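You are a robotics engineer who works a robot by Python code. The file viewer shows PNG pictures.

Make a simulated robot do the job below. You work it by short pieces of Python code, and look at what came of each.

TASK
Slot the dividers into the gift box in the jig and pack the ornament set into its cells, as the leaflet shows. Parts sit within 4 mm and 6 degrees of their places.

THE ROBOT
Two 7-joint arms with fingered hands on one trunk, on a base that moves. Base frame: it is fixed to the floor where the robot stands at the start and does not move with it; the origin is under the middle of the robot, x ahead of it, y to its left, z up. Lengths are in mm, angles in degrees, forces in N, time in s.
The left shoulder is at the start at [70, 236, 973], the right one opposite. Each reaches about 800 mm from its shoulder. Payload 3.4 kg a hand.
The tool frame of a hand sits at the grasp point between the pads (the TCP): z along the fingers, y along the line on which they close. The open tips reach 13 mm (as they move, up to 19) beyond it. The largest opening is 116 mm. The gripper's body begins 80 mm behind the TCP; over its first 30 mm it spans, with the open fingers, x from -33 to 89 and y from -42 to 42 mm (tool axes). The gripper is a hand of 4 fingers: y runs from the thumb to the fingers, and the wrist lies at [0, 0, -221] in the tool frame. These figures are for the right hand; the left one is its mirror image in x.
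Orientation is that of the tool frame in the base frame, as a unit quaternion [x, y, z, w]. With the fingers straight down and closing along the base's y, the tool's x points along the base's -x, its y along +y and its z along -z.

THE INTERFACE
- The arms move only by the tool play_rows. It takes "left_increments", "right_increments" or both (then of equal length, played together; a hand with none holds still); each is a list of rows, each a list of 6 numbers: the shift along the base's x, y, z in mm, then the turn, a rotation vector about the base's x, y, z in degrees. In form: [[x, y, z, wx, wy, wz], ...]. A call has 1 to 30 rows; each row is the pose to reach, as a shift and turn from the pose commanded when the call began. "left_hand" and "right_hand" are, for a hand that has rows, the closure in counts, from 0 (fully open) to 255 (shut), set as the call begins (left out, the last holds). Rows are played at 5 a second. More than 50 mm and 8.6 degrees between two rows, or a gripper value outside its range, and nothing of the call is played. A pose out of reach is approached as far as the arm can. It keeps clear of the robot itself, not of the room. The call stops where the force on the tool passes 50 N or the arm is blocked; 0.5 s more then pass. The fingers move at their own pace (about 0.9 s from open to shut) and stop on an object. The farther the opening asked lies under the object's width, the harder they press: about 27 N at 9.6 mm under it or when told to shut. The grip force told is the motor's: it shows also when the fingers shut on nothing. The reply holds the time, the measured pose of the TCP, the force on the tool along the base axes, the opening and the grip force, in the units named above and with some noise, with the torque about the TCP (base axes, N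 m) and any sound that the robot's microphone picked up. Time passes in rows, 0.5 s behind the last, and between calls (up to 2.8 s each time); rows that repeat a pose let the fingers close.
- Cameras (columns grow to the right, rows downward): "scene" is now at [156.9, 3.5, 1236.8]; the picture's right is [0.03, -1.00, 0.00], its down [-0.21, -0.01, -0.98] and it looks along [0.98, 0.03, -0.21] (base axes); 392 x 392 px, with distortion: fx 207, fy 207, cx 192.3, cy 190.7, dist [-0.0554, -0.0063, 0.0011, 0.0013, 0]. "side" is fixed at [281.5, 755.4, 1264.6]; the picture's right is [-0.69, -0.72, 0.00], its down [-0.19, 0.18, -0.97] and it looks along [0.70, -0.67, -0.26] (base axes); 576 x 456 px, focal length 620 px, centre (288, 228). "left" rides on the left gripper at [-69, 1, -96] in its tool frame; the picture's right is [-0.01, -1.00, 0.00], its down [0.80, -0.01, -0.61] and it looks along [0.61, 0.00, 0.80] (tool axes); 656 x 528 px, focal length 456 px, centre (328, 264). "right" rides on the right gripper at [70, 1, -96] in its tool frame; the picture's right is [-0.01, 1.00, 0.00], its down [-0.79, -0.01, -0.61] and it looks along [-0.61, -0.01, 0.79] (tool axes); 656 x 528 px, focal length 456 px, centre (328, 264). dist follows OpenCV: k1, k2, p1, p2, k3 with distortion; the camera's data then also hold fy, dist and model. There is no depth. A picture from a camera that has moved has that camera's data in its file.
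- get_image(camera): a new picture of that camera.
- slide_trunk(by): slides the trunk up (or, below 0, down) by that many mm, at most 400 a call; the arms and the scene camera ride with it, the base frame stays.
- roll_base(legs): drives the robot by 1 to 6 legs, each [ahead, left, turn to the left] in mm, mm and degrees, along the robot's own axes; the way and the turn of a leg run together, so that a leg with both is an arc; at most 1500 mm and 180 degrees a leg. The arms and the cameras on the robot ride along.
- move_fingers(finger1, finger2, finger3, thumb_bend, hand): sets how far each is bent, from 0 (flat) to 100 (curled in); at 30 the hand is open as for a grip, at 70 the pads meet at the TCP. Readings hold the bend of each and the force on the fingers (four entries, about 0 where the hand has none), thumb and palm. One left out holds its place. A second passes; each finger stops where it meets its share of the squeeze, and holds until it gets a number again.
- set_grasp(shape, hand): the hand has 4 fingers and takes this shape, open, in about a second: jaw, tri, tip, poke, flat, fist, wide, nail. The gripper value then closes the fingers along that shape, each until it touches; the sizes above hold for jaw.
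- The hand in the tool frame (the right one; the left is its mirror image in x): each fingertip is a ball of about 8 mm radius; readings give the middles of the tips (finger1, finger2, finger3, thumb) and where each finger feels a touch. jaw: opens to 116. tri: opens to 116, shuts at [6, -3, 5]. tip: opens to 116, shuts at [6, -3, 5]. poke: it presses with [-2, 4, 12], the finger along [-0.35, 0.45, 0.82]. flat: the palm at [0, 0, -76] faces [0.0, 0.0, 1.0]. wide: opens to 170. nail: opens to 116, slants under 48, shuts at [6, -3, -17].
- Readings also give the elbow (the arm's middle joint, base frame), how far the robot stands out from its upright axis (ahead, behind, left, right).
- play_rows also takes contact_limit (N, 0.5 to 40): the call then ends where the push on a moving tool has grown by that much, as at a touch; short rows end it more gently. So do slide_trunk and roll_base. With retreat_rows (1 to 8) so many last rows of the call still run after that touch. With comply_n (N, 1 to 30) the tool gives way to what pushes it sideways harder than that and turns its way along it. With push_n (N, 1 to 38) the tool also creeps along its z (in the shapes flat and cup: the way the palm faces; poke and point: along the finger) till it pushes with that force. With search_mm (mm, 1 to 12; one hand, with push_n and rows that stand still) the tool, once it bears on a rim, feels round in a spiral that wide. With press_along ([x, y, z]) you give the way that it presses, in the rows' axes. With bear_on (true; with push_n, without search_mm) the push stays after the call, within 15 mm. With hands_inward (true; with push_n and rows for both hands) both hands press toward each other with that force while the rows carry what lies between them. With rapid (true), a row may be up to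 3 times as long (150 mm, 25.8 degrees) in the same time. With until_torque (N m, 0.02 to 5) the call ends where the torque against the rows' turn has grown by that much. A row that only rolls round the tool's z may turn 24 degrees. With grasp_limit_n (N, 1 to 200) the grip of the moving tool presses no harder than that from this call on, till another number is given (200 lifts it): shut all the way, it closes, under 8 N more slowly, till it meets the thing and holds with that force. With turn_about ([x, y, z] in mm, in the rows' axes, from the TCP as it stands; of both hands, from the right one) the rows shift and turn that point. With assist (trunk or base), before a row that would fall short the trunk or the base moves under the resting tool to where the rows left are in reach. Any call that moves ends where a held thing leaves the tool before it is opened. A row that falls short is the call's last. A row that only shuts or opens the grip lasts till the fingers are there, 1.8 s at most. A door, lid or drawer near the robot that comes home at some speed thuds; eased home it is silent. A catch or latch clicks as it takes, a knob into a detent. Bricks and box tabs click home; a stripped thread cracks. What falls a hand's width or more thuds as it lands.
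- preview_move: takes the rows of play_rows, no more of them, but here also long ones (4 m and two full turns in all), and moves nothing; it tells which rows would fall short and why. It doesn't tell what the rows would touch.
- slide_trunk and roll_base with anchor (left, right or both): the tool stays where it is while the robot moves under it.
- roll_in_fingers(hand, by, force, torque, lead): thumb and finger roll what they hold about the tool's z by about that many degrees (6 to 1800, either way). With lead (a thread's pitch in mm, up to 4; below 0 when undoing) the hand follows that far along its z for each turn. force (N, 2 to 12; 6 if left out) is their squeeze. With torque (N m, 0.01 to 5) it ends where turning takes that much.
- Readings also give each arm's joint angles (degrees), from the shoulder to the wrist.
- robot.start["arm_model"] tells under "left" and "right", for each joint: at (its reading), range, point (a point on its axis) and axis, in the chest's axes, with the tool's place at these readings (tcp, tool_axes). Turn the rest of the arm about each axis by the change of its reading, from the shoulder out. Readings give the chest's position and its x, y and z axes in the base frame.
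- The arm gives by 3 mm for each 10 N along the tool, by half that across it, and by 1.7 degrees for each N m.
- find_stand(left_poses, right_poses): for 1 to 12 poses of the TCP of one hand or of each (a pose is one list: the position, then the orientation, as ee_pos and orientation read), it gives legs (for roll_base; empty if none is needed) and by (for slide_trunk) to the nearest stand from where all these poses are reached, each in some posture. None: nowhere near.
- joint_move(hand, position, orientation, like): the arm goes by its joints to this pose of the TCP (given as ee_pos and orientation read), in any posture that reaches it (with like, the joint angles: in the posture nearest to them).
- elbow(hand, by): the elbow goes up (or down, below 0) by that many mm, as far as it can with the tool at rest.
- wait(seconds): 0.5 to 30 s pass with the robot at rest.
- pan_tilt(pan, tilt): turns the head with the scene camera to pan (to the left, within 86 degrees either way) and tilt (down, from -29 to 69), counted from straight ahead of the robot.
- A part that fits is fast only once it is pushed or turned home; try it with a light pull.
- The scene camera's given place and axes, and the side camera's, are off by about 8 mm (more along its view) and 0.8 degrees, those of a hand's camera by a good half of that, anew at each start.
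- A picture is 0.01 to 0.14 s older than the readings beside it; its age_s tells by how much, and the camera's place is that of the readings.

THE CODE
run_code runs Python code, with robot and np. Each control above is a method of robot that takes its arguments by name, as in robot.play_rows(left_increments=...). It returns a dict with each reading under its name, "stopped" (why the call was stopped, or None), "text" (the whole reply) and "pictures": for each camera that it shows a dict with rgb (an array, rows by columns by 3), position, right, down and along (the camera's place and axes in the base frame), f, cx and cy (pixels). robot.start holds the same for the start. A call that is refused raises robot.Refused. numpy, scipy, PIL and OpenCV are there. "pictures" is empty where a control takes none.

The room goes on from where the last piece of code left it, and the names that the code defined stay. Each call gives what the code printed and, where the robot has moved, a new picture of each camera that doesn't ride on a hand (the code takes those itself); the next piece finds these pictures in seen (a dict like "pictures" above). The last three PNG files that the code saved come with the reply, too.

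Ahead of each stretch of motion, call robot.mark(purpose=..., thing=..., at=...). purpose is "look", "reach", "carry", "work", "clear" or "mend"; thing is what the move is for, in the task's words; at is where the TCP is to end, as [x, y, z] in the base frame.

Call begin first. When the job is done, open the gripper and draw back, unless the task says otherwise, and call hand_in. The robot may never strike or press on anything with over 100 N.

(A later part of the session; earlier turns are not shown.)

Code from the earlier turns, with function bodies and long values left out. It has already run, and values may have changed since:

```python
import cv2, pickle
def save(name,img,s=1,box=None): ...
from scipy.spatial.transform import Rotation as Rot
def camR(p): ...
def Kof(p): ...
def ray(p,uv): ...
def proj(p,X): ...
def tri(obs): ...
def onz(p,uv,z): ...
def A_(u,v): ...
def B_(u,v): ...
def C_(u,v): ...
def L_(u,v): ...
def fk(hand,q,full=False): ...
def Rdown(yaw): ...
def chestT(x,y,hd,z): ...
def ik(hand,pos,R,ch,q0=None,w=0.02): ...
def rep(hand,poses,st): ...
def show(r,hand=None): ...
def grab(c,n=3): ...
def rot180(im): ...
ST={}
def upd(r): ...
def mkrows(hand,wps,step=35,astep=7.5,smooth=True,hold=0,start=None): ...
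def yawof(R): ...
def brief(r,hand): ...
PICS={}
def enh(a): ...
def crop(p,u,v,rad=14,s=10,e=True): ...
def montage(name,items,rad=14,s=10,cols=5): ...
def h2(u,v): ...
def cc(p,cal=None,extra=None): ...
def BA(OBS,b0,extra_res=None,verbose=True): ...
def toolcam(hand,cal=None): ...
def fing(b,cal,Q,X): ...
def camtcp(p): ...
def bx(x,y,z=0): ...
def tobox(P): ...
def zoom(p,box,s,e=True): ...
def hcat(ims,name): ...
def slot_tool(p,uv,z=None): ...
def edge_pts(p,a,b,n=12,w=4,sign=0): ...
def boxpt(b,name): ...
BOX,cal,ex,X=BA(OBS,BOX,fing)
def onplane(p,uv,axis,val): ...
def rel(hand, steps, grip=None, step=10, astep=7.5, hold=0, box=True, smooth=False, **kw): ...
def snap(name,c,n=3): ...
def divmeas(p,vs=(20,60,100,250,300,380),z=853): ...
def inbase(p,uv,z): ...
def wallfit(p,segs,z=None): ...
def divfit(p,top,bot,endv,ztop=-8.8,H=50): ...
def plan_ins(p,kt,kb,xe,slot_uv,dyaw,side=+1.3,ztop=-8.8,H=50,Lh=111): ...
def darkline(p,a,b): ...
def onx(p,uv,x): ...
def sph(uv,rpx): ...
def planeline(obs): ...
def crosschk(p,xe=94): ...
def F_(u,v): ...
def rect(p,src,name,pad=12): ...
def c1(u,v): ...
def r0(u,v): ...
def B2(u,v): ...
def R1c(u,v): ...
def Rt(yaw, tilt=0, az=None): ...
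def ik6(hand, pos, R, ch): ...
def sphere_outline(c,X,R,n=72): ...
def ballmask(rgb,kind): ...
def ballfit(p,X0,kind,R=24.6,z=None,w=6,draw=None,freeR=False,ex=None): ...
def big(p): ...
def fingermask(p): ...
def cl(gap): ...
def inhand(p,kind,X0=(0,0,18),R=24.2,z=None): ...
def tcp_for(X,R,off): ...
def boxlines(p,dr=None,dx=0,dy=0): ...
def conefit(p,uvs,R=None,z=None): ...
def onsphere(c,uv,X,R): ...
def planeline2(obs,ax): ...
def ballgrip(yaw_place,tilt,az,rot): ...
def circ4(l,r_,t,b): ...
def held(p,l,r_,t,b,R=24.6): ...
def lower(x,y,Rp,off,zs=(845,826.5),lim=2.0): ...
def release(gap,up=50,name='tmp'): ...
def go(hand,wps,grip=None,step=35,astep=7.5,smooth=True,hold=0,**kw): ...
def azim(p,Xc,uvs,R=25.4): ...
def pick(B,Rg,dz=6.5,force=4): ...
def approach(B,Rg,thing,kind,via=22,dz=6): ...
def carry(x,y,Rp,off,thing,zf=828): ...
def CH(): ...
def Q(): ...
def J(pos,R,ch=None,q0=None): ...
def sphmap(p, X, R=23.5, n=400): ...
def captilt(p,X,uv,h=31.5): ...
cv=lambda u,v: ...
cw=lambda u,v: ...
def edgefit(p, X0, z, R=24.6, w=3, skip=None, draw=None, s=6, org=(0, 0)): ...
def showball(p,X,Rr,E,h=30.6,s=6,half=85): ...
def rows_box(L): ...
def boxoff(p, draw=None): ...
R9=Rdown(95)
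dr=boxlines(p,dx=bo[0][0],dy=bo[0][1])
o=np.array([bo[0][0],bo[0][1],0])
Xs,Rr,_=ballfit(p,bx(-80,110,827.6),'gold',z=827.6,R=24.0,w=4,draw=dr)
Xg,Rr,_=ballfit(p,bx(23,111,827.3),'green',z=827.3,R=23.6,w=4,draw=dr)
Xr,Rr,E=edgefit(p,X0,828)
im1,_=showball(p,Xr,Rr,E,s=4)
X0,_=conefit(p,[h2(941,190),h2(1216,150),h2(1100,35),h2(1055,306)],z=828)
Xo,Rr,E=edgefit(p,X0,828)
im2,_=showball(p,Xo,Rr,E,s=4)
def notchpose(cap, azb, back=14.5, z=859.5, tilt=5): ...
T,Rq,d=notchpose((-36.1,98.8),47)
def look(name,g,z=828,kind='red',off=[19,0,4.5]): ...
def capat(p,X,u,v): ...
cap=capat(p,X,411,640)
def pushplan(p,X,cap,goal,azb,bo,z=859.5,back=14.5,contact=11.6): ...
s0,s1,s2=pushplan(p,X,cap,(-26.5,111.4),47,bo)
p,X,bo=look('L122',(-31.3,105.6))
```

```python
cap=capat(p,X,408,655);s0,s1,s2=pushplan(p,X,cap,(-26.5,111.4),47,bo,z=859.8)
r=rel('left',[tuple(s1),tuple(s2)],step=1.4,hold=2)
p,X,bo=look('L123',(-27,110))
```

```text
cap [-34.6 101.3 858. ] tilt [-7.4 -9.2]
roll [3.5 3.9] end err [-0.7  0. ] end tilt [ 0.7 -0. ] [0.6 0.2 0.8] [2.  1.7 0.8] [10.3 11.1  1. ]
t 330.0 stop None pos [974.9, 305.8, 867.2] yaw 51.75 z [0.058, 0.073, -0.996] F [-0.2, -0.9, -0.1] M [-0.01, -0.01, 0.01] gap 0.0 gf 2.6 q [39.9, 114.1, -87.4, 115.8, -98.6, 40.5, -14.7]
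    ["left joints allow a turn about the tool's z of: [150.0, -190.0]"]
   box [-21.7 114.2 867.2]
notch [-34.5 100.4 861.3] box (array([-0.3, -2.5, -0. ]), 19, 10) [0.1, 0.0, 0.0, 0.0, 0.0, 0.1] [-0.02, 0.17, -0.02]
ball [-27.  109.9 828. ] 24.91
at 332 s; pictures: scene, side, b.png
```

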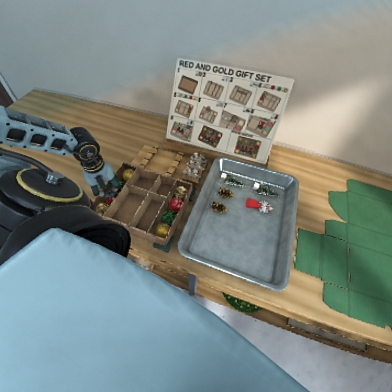

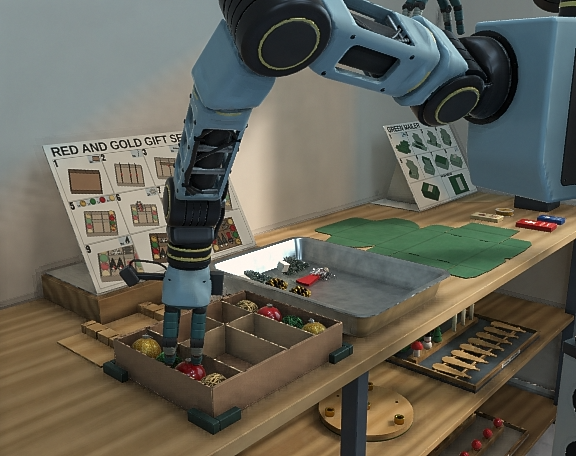

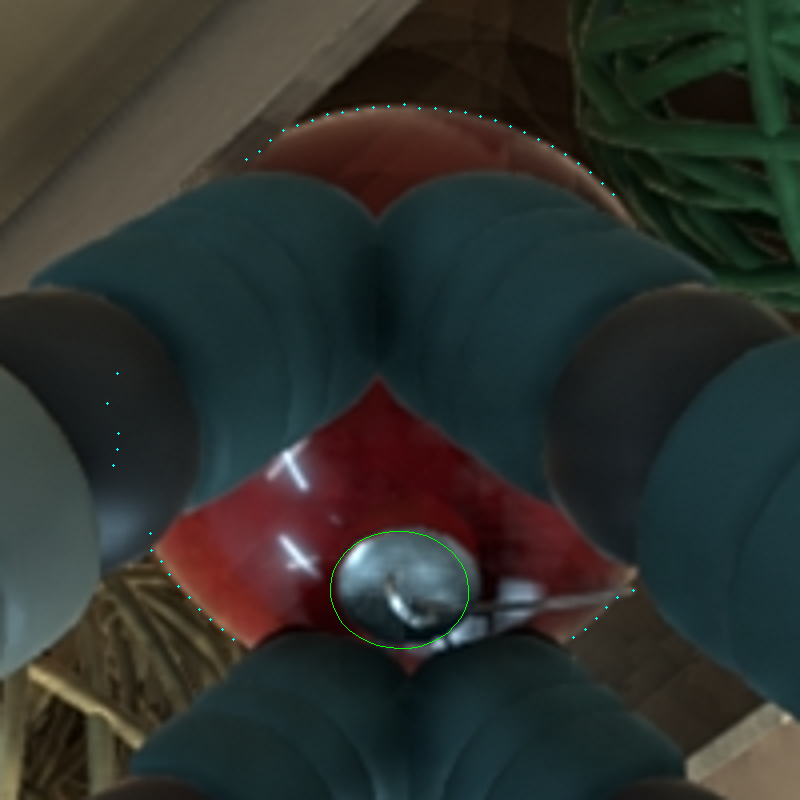

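```python
robot.mark(purpose='clear',thing='red bauble',at=list(ST['left'][0]+[0,0,13]))
r=upd(robot.play_rows(left_increments=rows_box([(-.8,-.8,1),(-1,-1,6),(1,-1,14)])))
T=bx(23,108.8,873)
robot.mark(purpose='mend',thing='green ball',at=list(bx(27.5,108.8,847)))
r=go('left',[(T+[-4,0,7],R9,14),(T,R9,6)],grip=cl(25),smooth=False,hold=1,astep=8.4)
p=snap('L124','left');bo=boxoff(p);print(r['left_fingertips'],tobox(ST['left'][0]),bo);dr=boxlines(p,dx=bo[0][0],dy=bo[0][1])
Xg,Rr,_=ballfit(p,bx(23,108.6,827.3),'green',z=827.3,R=23.6,w=3,draw=dr);print(tobox(Xg));save('a.png',dr)
```

```text
t 336.2 stop None pos [1020.9, 304.3, 874.8] yaw 95.27 z [-0.001, -0.004, -1.0] F [-0.2, 0.7, 0.8] M [0.03, 0.02, 0.02] gap 24.1 gf 0.1 q [41.2, 106.7, -80.6, 103.9, -85.0, 50.3, 17.0]
    ["left joints allow a turn about the tool's z of: [190.0, -150.0]"]
[[-19.0, 20.0, 4.8], [18.8, 21.6, 4.9], [19.6, -19.8, 3.3], [-18.8, -19.5, 5.6]] [ 23.5 108.6 874.6] (array([-0.9, -4. , -0.1]), 50, 24)
[ 22.3 107.  827.3]
at 336 s; pictures: scene, side, a.png
```

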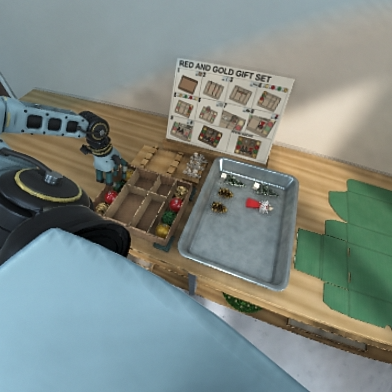

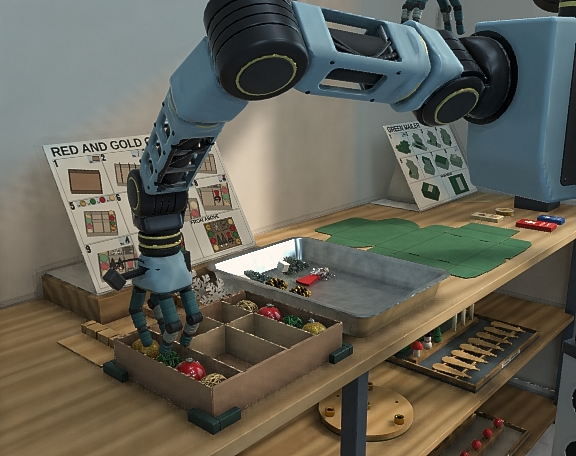

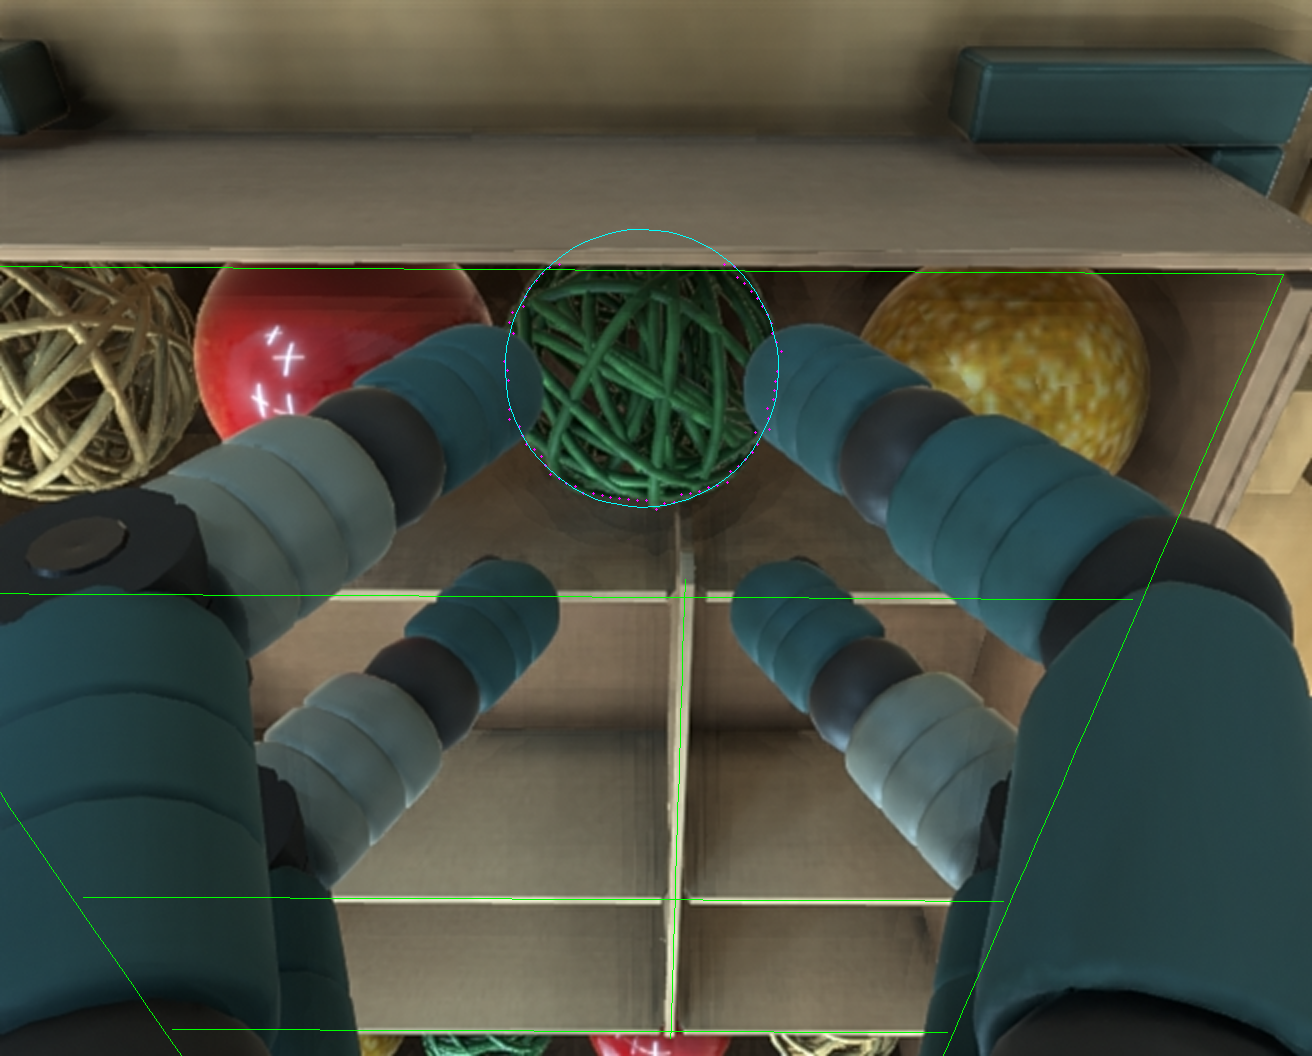

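```python
r=rel('left',[(-1.3,-1.2,-5),(-1.3,-1.2,-19)],step=4,contact_limit=1.8)
p=snap('L125','left');bo=boxoff(p);print(r['left_finger forces'],tobox(ST['left'][0]),bo)
r0=tobox(ST['left'][0])-[bo[0][0],bo[0][1],0];d=np.clip(np.array([23.0,111.3])-r0[:2],-2,2);print(r0,d)
r=rel('left',[(d[0],d[1],-2.5),(d[0],d[1],846.5-r0[2])],step=1.6,contact_limit=1.5)
p=snap('L126','left');bo=boxoff(p);print(r['left_finger forces'],r.get('left_touch'),tobox(ST['left'][0]),bo);dr=boxlines(p,dx=bo[0][0],dy=bo[0][1])
Xg,Rr,_=ballfit(p,bx(22.3,107.3,827.3),'green',z=827.3,R=23.6,w=3,draw=dr);print(tobox(Xg));save('a.png',dr)
```

```text
t 337.7 stop None pos [1019.0, 303.8, 854.8] yaw 95.27 z [0.0, -0.003, -1.0] F [0.1, -0.1, -0.6] M [-0.01, 0.01, 0.0] gap 24.1 gf 0.0 q [39.9, 104.3, -82.0, 102.2, -86.1, 47.6, 17.6]
    ["left joints allow a turn about the tool's z of: [190.0, -150.0]"]
   box [ 22.1 108.3 854.8]
[0.0, 0.0, 0.1, 0.1, 0.1, 0.0] [ 21.8 108.4 854.5] (array([-0.7, -3.5, -0.3]), 25, 19)
[ 22.5 111.9 854.5] [ 0.5 -0.6]
t 339.4 stop None pos [1021.0, 304.8, 847.6] yaw 95.27 z [0.0, -0.003, -1.0] F [0.2, -0.4, 0.3] M [-0.01, 0.01, -0.04] gap 24.1 gf 0.1 q [39.5, 103.0, -82.3, 100.9, -86.4, 47.0, 17.7]
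    ["left joints allow a turn about the tool's z of: [190.0, -150.0]"]
   box [ 24.1 109.1 847.6]
[0.1, 0.5, 0.0, 0.1, 0.0, 0.1] [None, [15.1, 15.9, 8.8], None, None] [ 23.6 109.1 847.2] (array([-0.7, -2.6, -0. ]), 24, 16)
[ 22.3 109.2 827.3]
at 339 s; pictures: scene, side, a.png
```

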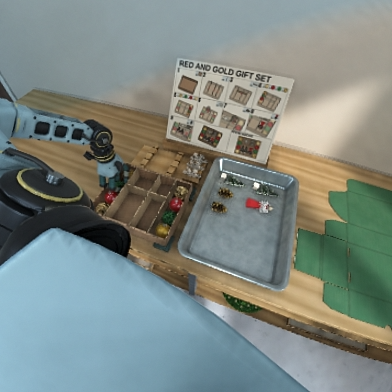

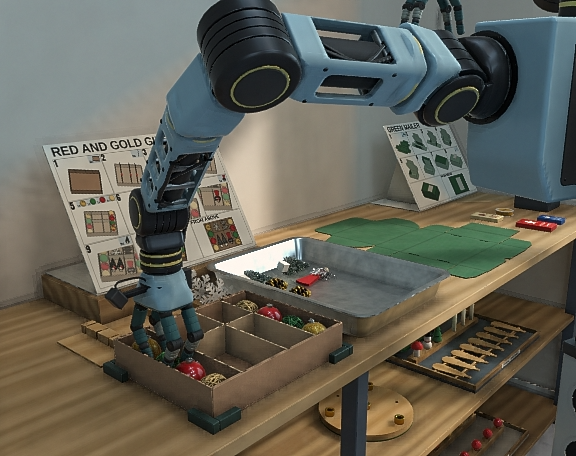

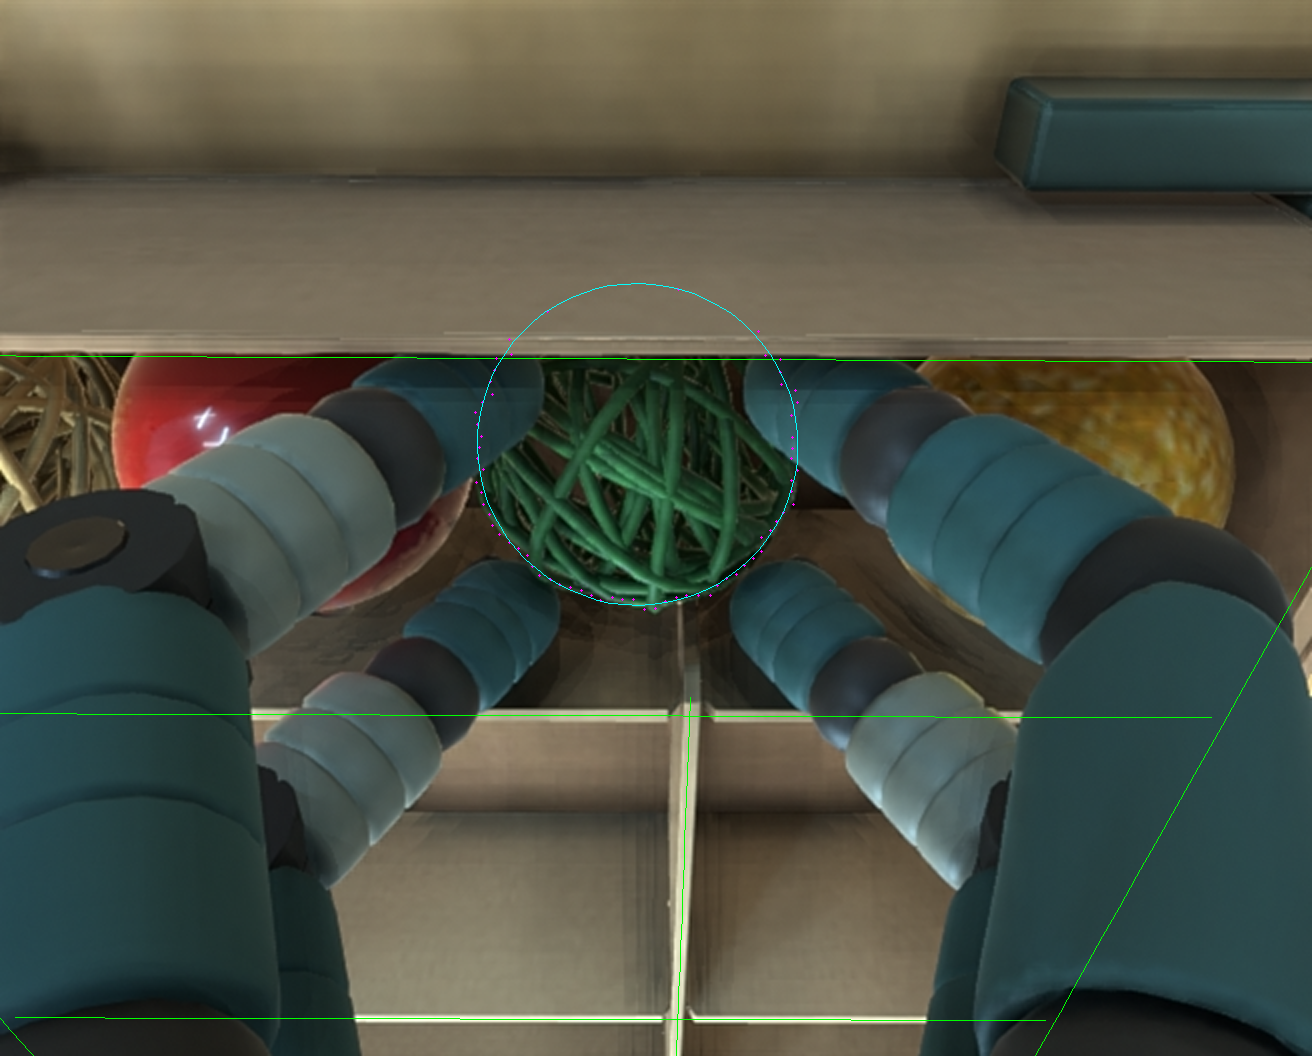

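```python
r=upd(robot.play_rows(left_increments=rows_box([(0,0,0)]*3+[(1,0,0),(2,0,0),(3,0,0),(4,0,0),(4.6,0,0),(4.6,0,0)]),left_hand=cl(19),grasp_limit_n=1.2));brief(r,'left')
p=snap('L127','left');bo=boxoff(p);print(r['left_finger forces'],r.get('left_touch'),tobox(ST['left'][0]),bo);dr=boxlines(p,dx=bo[0][0],dy=bo[0][1])
Xg,Rr,_=ballfit(p,bx(27,109,827.3),'green',z=827.3,R=23.6,w=3,draw=dr);print(tobox(Xg));save('a.png',dr)
```

```text
t 341.9 stop None pos [1024.2, 305.7, 847.1] yaw 95.27 z [-0.001, -0.001, -1.0] F [-1.7, 0.5, 1.8] M [-0.04, 0.04, 0.0] gap 22.2 gf 1.4 q [39.6, 102.2, -81.8, 100.0, -86.3, 47.6, 17.5]
    ["left joints allow a turn about the tool's z of: [190.0, -150.0]"]
[1.4, 1.6, 0.4, 0.0, 0.2, 0.0] [[-14.7, 14.5, 9.2], [15.4, 15.1, 9.6], [15.5, -13.9, 9.1], None] [ 27.3 108.9 846.5] (array([-0. , -2.2, -0.1]), 25, 16)
[ 26.  109.6 827.3]
at 342 s; pictures: scene, side, a.png
```

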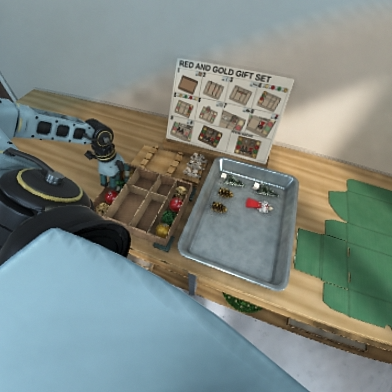

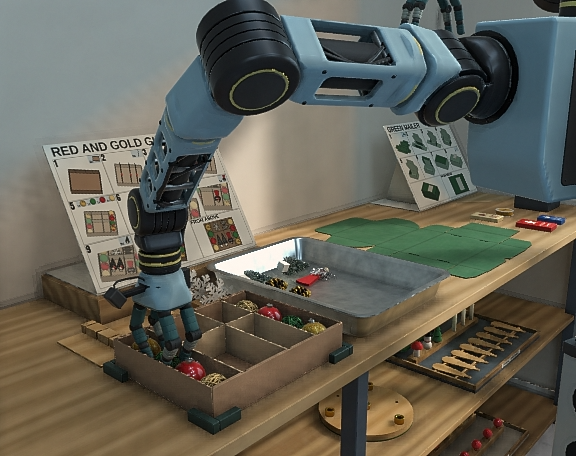

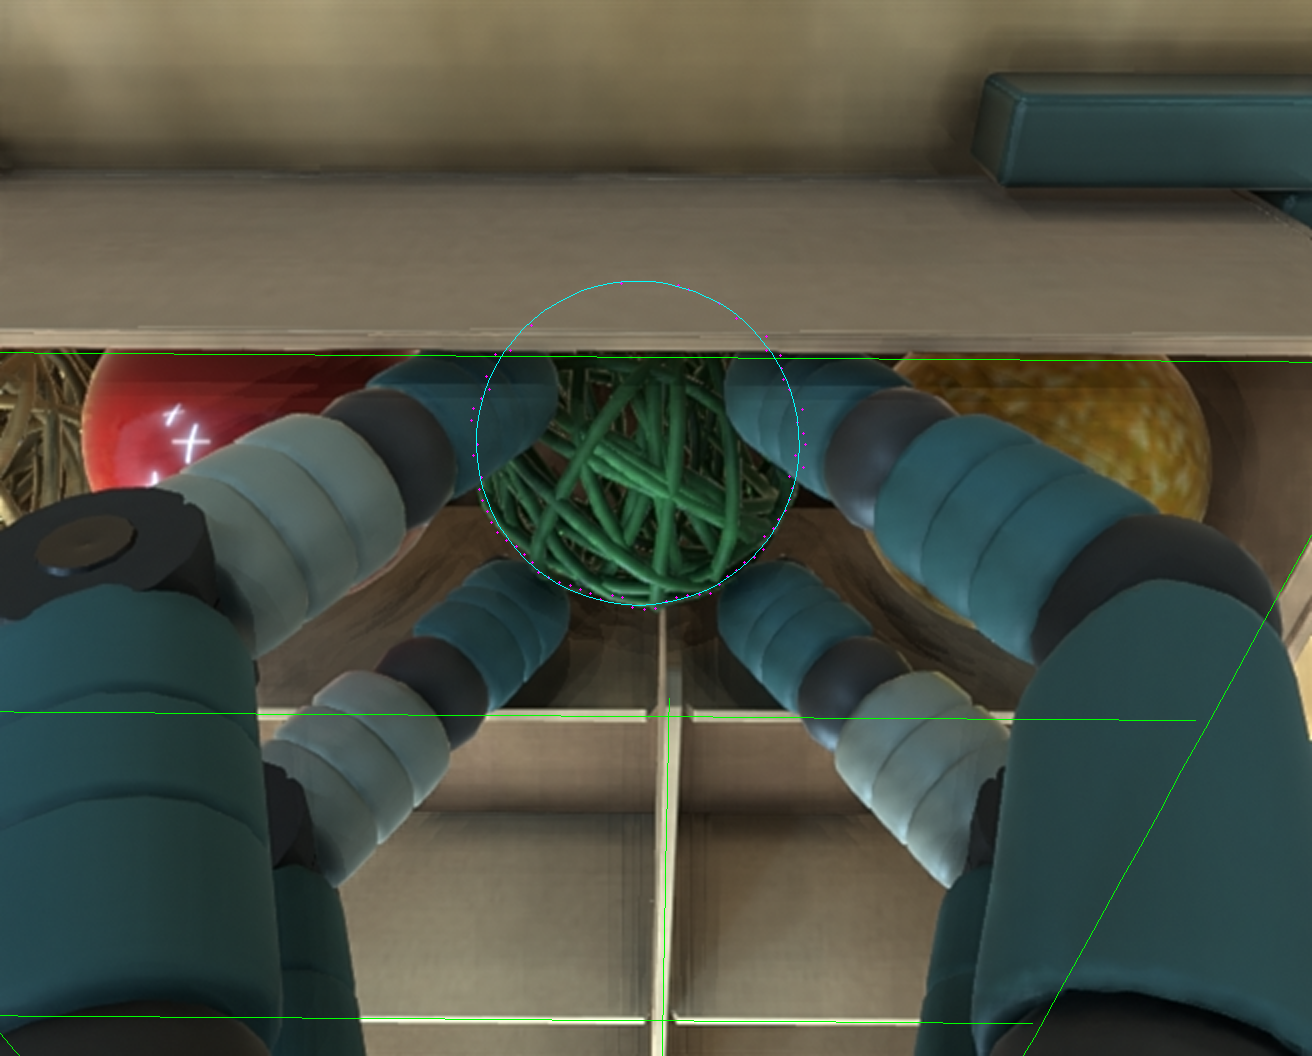

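```python
r=rel('left',[(1.3,0,0.2)],step=1,hold=1)
robot.mark(purpose='clear',thing='green ball',at=list(ST['left'][0]+[0,0,30]))
r=upd(robot.play_rows(left_increments=rows_box([(0,0,.3),(0,0,1),(0,0,4),(0,0,11),(0,0,22),(3,0,32)]),left_hand=cl(26)))
T,Rq,d=notchpose((87.2,100.9),126)
robot.mark(purpose='mend',thing='gold bauble',at=list(T+[-7,9,0]))
r=go('left',[(T+[-6,0,19],Rq,16),(T+[0,0,9],Rq,6)],grip=cl(1),grasp_limit_n=3,smooth=False,hold=1,astep=8.4)
p,X,bo=look('L128',(84.1,105.2));dr=boxlines(p,dx=bo[0][0],dy=bo[0][1])
Xg,Rr,_=ballfit(p,bx(27,109,827.3),'green',z=827.3,R=23.6,w=3,draw=dr);print('green',tobox(Xg));save('a.png',dr)
```

```text
t 342.5 stop None pos [1026.4, 304.4, 846.9] yaw 95.27 z [-0.001, -0.001, -1.0] F [-1.3, 0.3, 0.6] M [0.01, 0.05, 0.0] gap 22.2 gf 0.6 q [39.7, 102.1, -81.7, 99.9, -86.3, 47.8, 17.5]
    ["left joints allow a turn about the tool's z of: [190.0, -150.0]"]
   box [ 29.5 108.3 846.9]
t 346.1 stop None pos [1082.2, 303.3, 874.9] yaw 130.75 z [-0.062, 0.061, -0.996] F [-0.4, 0.0, 0.4] M [-0.04, 0.01, 0.02] gap 0.1 gf 2.7 q [41.0, 93.1, -70.2, 90.3, -90.5, 65.0, 54.4]
    ["left joints allow a turn about the tool's z of: [220.0, -110.0]"]
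notch [ 96.4  88.7 869.1] box (array([ 1.4, -2.8, -0. ]), 12, 4) [0.0, 0.1, 0.0, 0.0, 0.1, 0.0] None
ball [ 84.  104.9 828. ] 24.74
green [ 27.3 107.7 827.3]
at 346 s; pictures: scene, side, b.png, a.png
```

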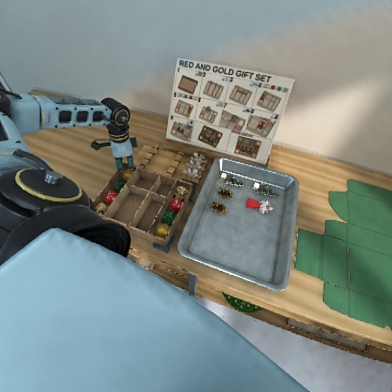

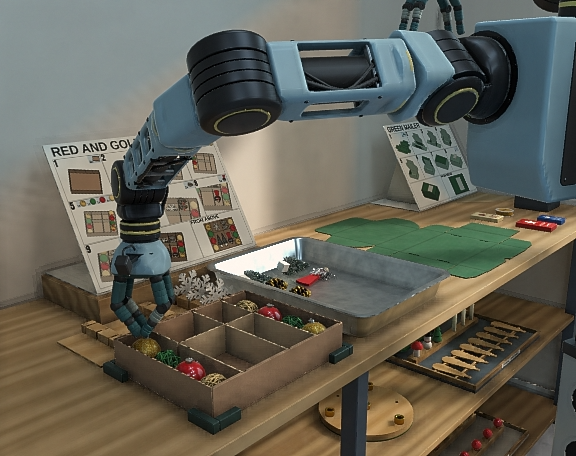

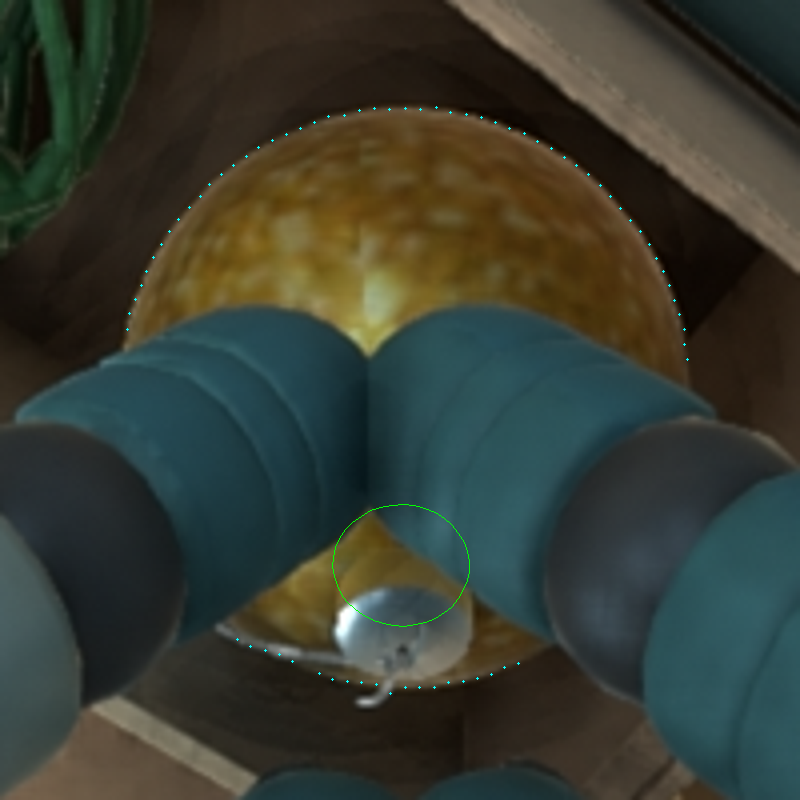

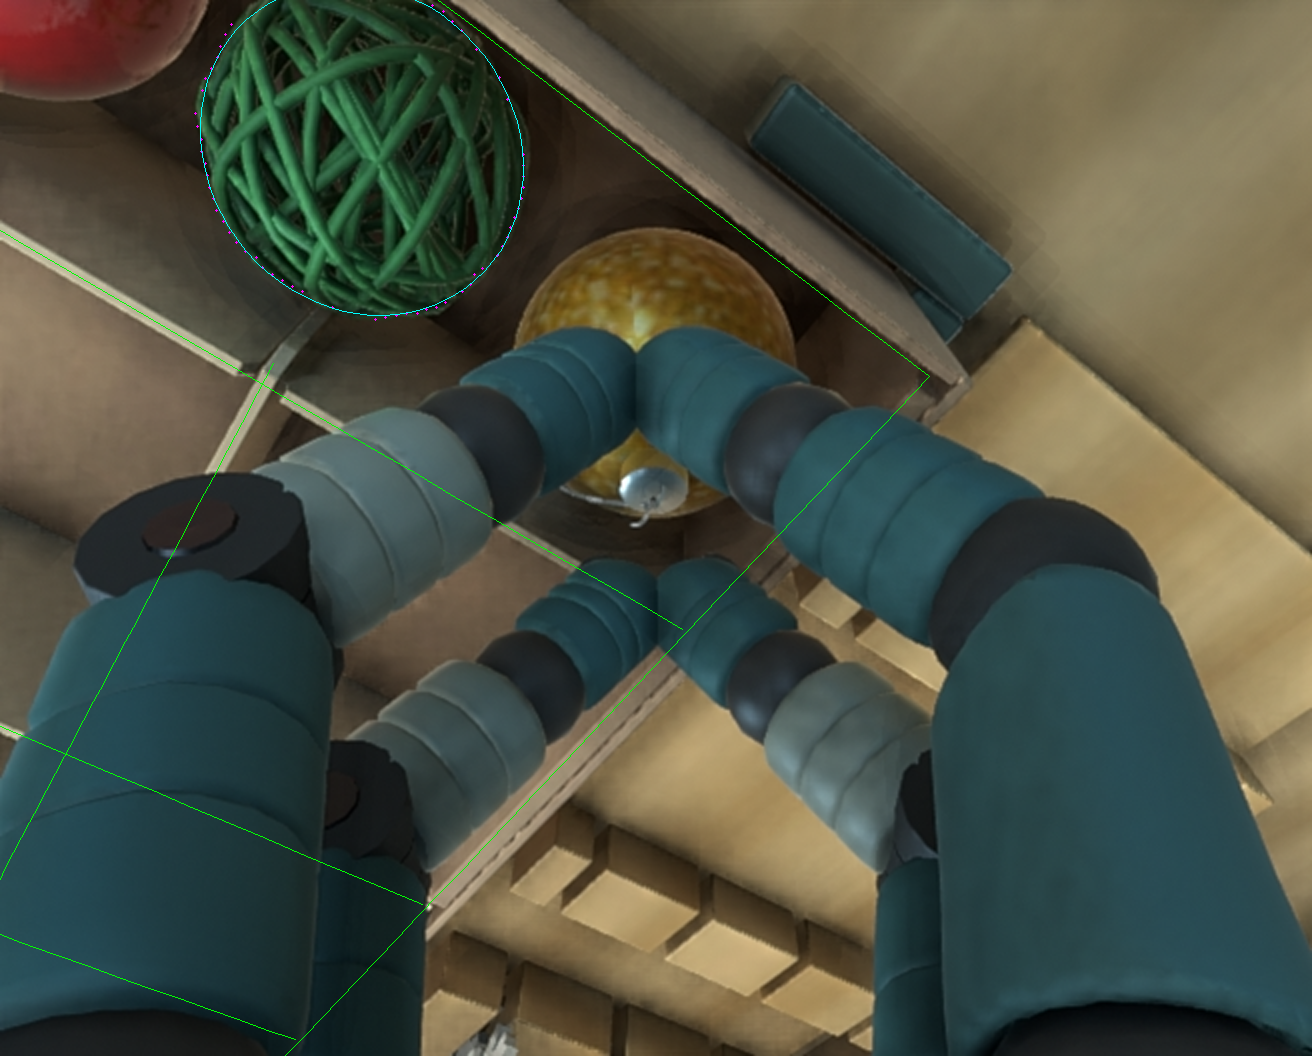

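```python
bo=(np.array([-0.2,-2.8,0]),)
cap=capat(p,X,403,633);s0,s1,s2=pushplan(p,X,cap,(81.5,111.4),126,bo,z=860.2,back=14)
r=rel('left',[tuple(s0+[0,0,3.5]),tuple(s0+[0,0,.6])],step=2.2,contact_limit=2)
p,X,bo=look('L129',(84,105))
```

```text
cap [ 87.6 100.1 858. ] tilt [ 6.8 -8.9]
roll [-2.8  3.8] end err [-0.1  0.1] end tilt [ 0.1 -0.1] [-0.3  0.3 -8.9] [-1.2  1.6 -8.9] [-8.  10.7 -8.7]
t 347.3 stop None pos [1081.8, 304.8, 865.9] yaw 130.75 z [-0.062, 0.061, -0.996] F [-0.1, 0.9, 0.8] M [-0.02, -0.03, 0.01] gap 0.1 gf 2.7 q [40.4, 92.1, -70.7, 89.3, -90.9, 63.9, 54.3]
    ["left joints allow a turn about the tool's z of: [220.0, -110.0]"]
   box [ 84.7 103.8 865.9]
notch [ 96.4  88.5 859.7] box (array([ 1.7, -2.8, -0.1]), 10, 4) [0.1, 0.1, 0.0, 0.1, 0.0, 0.0] None
ball [ 84.2 104.5 828. ] 24.72
at 347 s; pictures: scene, side, b.png
```

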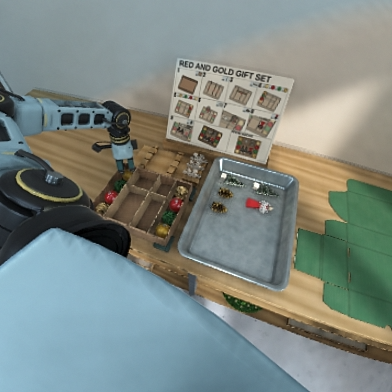

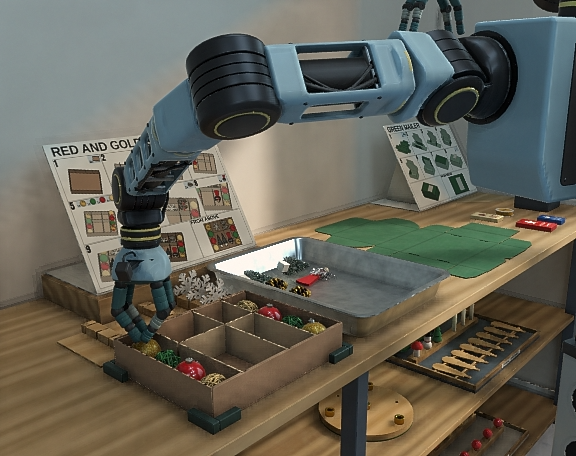

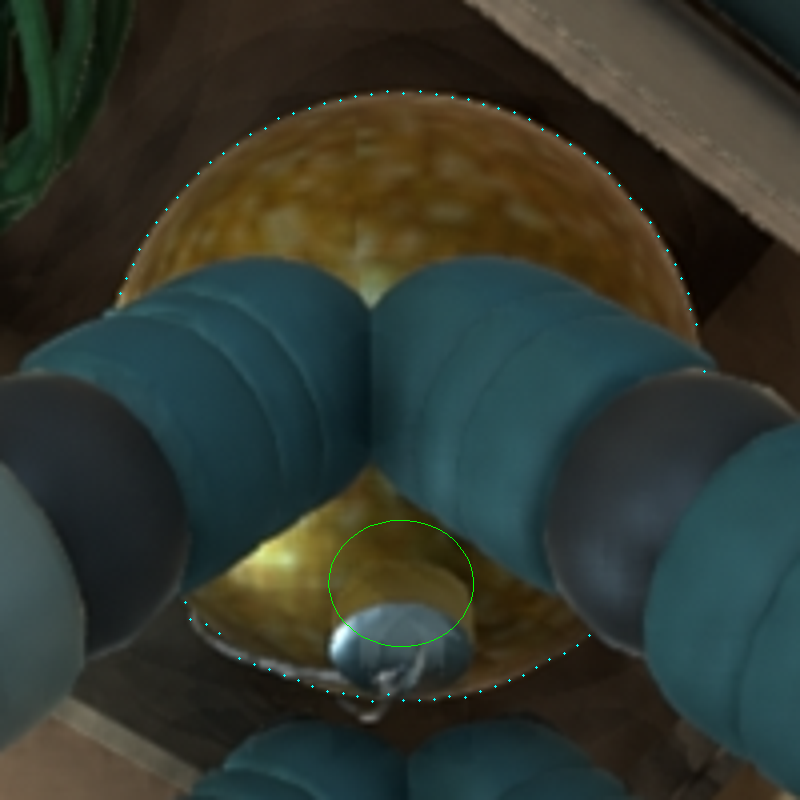

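```python
bo=(np.array([-0.2,-2.8,0]),)
cap=capat(p,X,401,647);s0,s1,s2=pushplan(p,X,cap,(81.5,111.4),126,bo,z=860,back=14,contact=12)
r=rel('left',[tuple(s1),tuple(s2)],step=1.4,hold=2)
p,X,bo=look('L130',(81.5,108.4))
```

```text
cap [ 87.3 100.1 858.1] tilt [ 5.8 -8.2]
roll [-2.6  3.7] end err [ 0.3 -0.4] end tilt [-0.3  0.4] [-0.5  0.6  0.3] [-1.2  1.6  0.3] [-7.5 10.5  0.5]
t 349.7 stop None pos [1072.8, 314.3, 867.3] yaw 130.75 z [-0.062, 0.061, -0.996] F [0.1, 0.7, -0.1] M [0.0, 0.03, 0.04] gap 0.1 gf 3.5 q [39.6, 94.1, -71.4, 89.9, -89.5, 62.3, 52.9]
    ["left joints allow a turn about the tool's z of: [220.0, -120.0]"]
   box [ 76.6 114.1 867.3]
notch [ 88.2 100.  861. ] box (array([ 0. , -3.1, -0. ]), 8, 0) [0.0, 0.0, 0.1, 0.0, 0.0, 0.1] [-0.31, 0.09, -0.09]
ball [ 81.1 109.4 828. ] 24.8
at 350 s; pictures: scene, side, b.png
```

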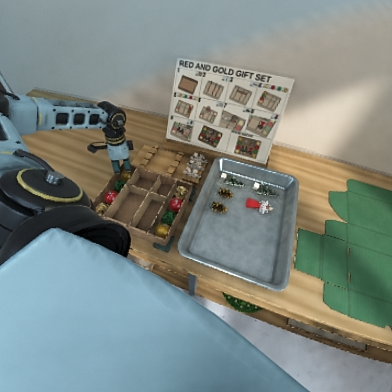

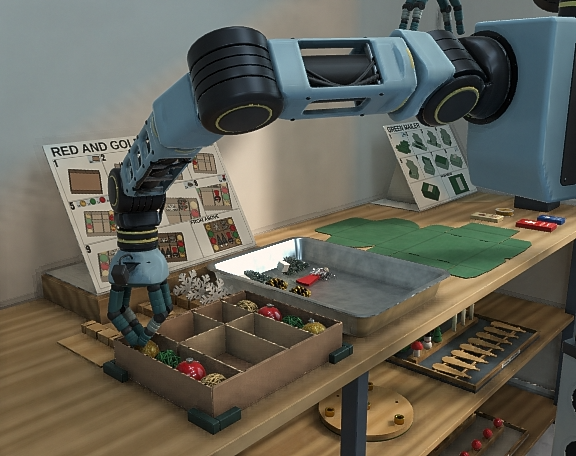

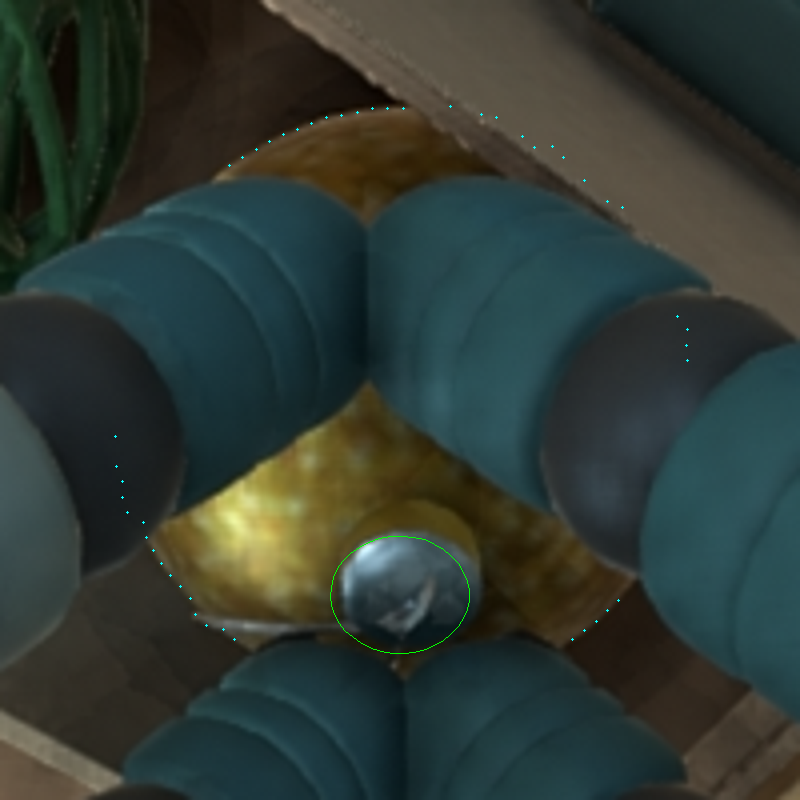

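```python
zoom(PICS['L87'],(220,320,420,528),6,False).save('a.png')
s=snap('S131','side',8);zoom(s,(160,255,240,320),14,False).save('b.png')
```

```text
at 350 s; pictures: a.png, b.png
```

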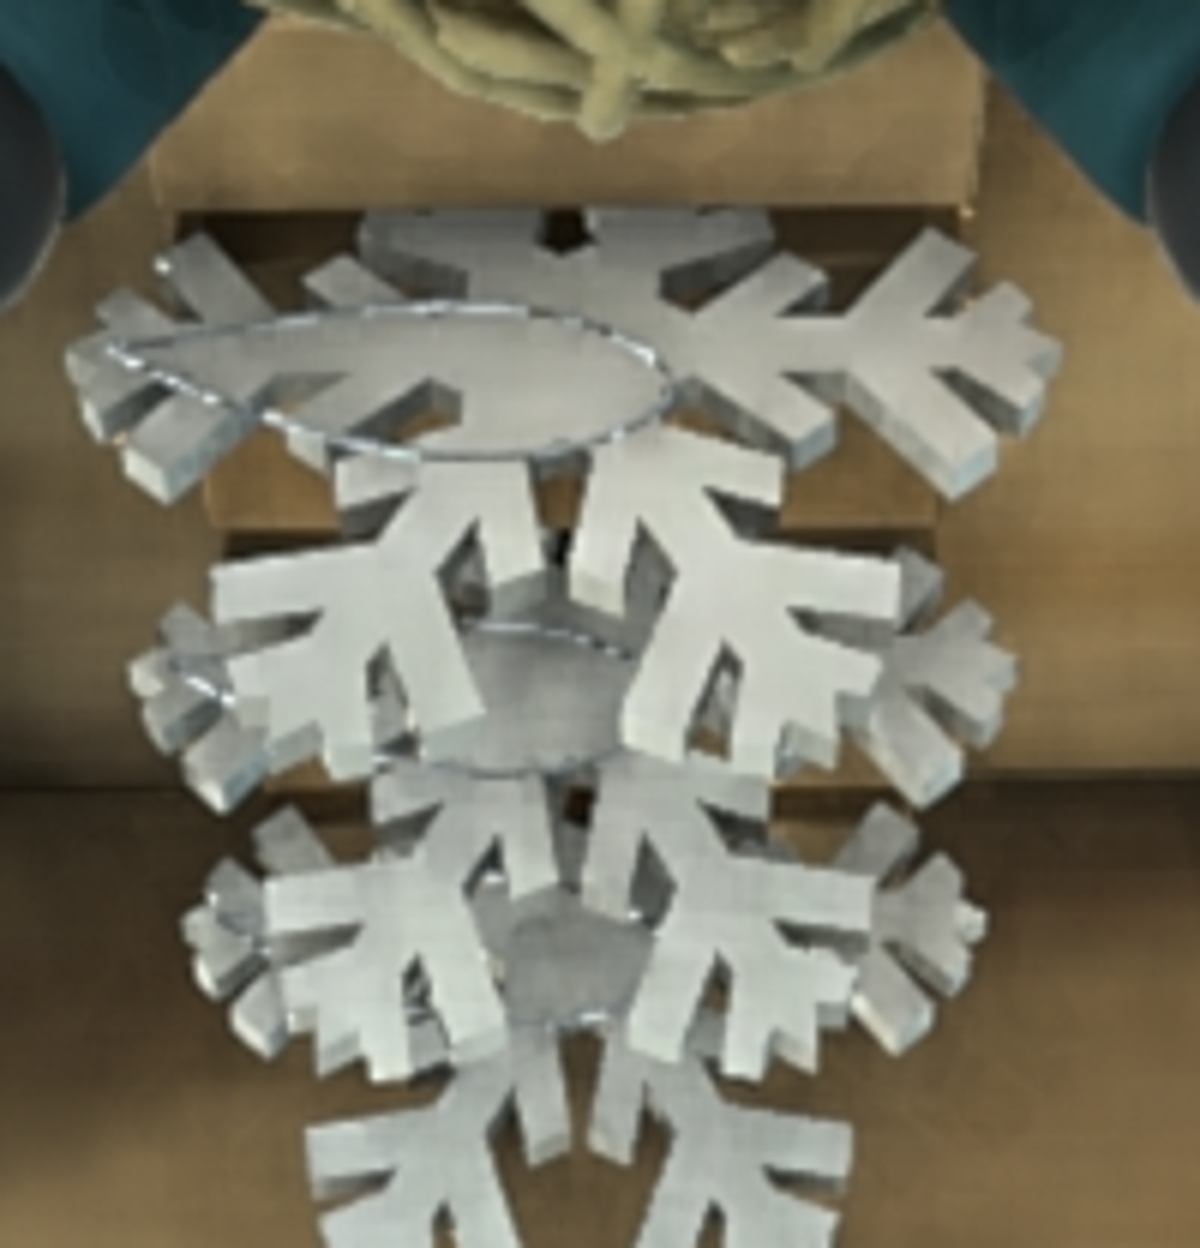

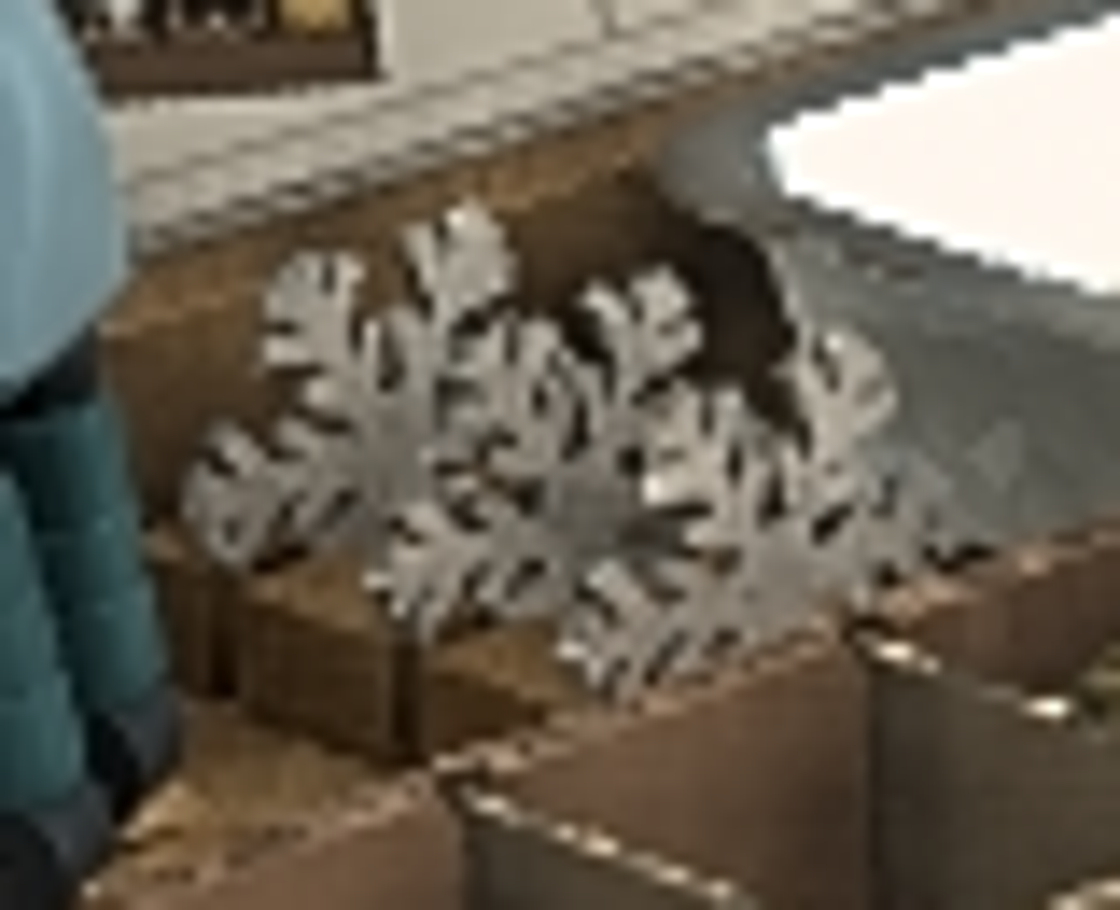

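```python
def warpx(p,x,y0=-160,y1=-64,z0=800,z1=890,s=5,off=(0,0)):
    ys=np.arange(y1,y0,-1/s);zs=np.arange(z1,z0,-1/s);Y,Z=np.meshgrid(ys,zs)
    a=np.radians(BOX[2]);Xb=x+off[0];Yb=Y+off[1];P=np.c_[(BOX[0]+Xb*np.cos(a)-Yb*np.sin(a)).ravel(),(BOX[1]+Xb*np.sin(a)+Yb*np.cos(a)).ravel(),Z.ravel()]
    uv=proj(cc(p),P).reshape(*Y.shape,2).astype(np.float32);return cv2.remap(p['rgb'],uv[...,0],uv[...,1],cv2.INTER_CUBIC)
def grid(im,y1=-64,z1=890,s=5):
    im=im.copy()
    for y in range(-150,-60,10):cv2.line(im,(int((y1-y)*s),0),(int((y1-y)*s),8),(0,255,0),1);cv2.putText(im,str(y),(int((y1-y)*s)-14,20),0,.33,(0,255,0))
    for z in range(810,890,10):cv2.line(im,(0,int((z1-z)*s)),(8,int((z1-z)*s)),(0,255,0),1);cv2.putText(im,str(z),(10,int((z1-z)*s)+4),0,.33,(0,255,0))
    return im
names=['flk1','L87','L90','L104','L106','L92','L95','L96','L66']
best={}
for x in np.arange(184,200,1.):
    W=[]
    for n in ['L87','L90','L104','L106','L92','L95']:
        w=warpx(PICS[n],x,z0=828,z1=875,s=3).astype(np.float32);m=w[...,2]/(w[...,0]+5);W.append(np.clip((m-.75)/.15,0,1)*(w.sum(2)>150))
    W=np.array(W);print(x,round(float(W.std(0).mean()),4),end='; ')
save('a.png',np.vstack([np.hstack([grid(warpx(PICS[n],191)) for n in names[i:i+3]]) for i in (0,3)]))
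```

```text
184.0 0.1285; 185.0 0.1311; 186.0 0.133; 187.0 0.1348; 188.0 0.1358; 189.0 0.1362; 190.0 0.1363; 191.0 0.1363; 192.0 0.1361; 193.0 0.1356; 194.0 0.135; 195.0 0.1337; 196.0 0.1318; 197.0 0.1301; 198.0 0.1288; 199.0 0.1276;
at 350 s; pictures: a.png
```

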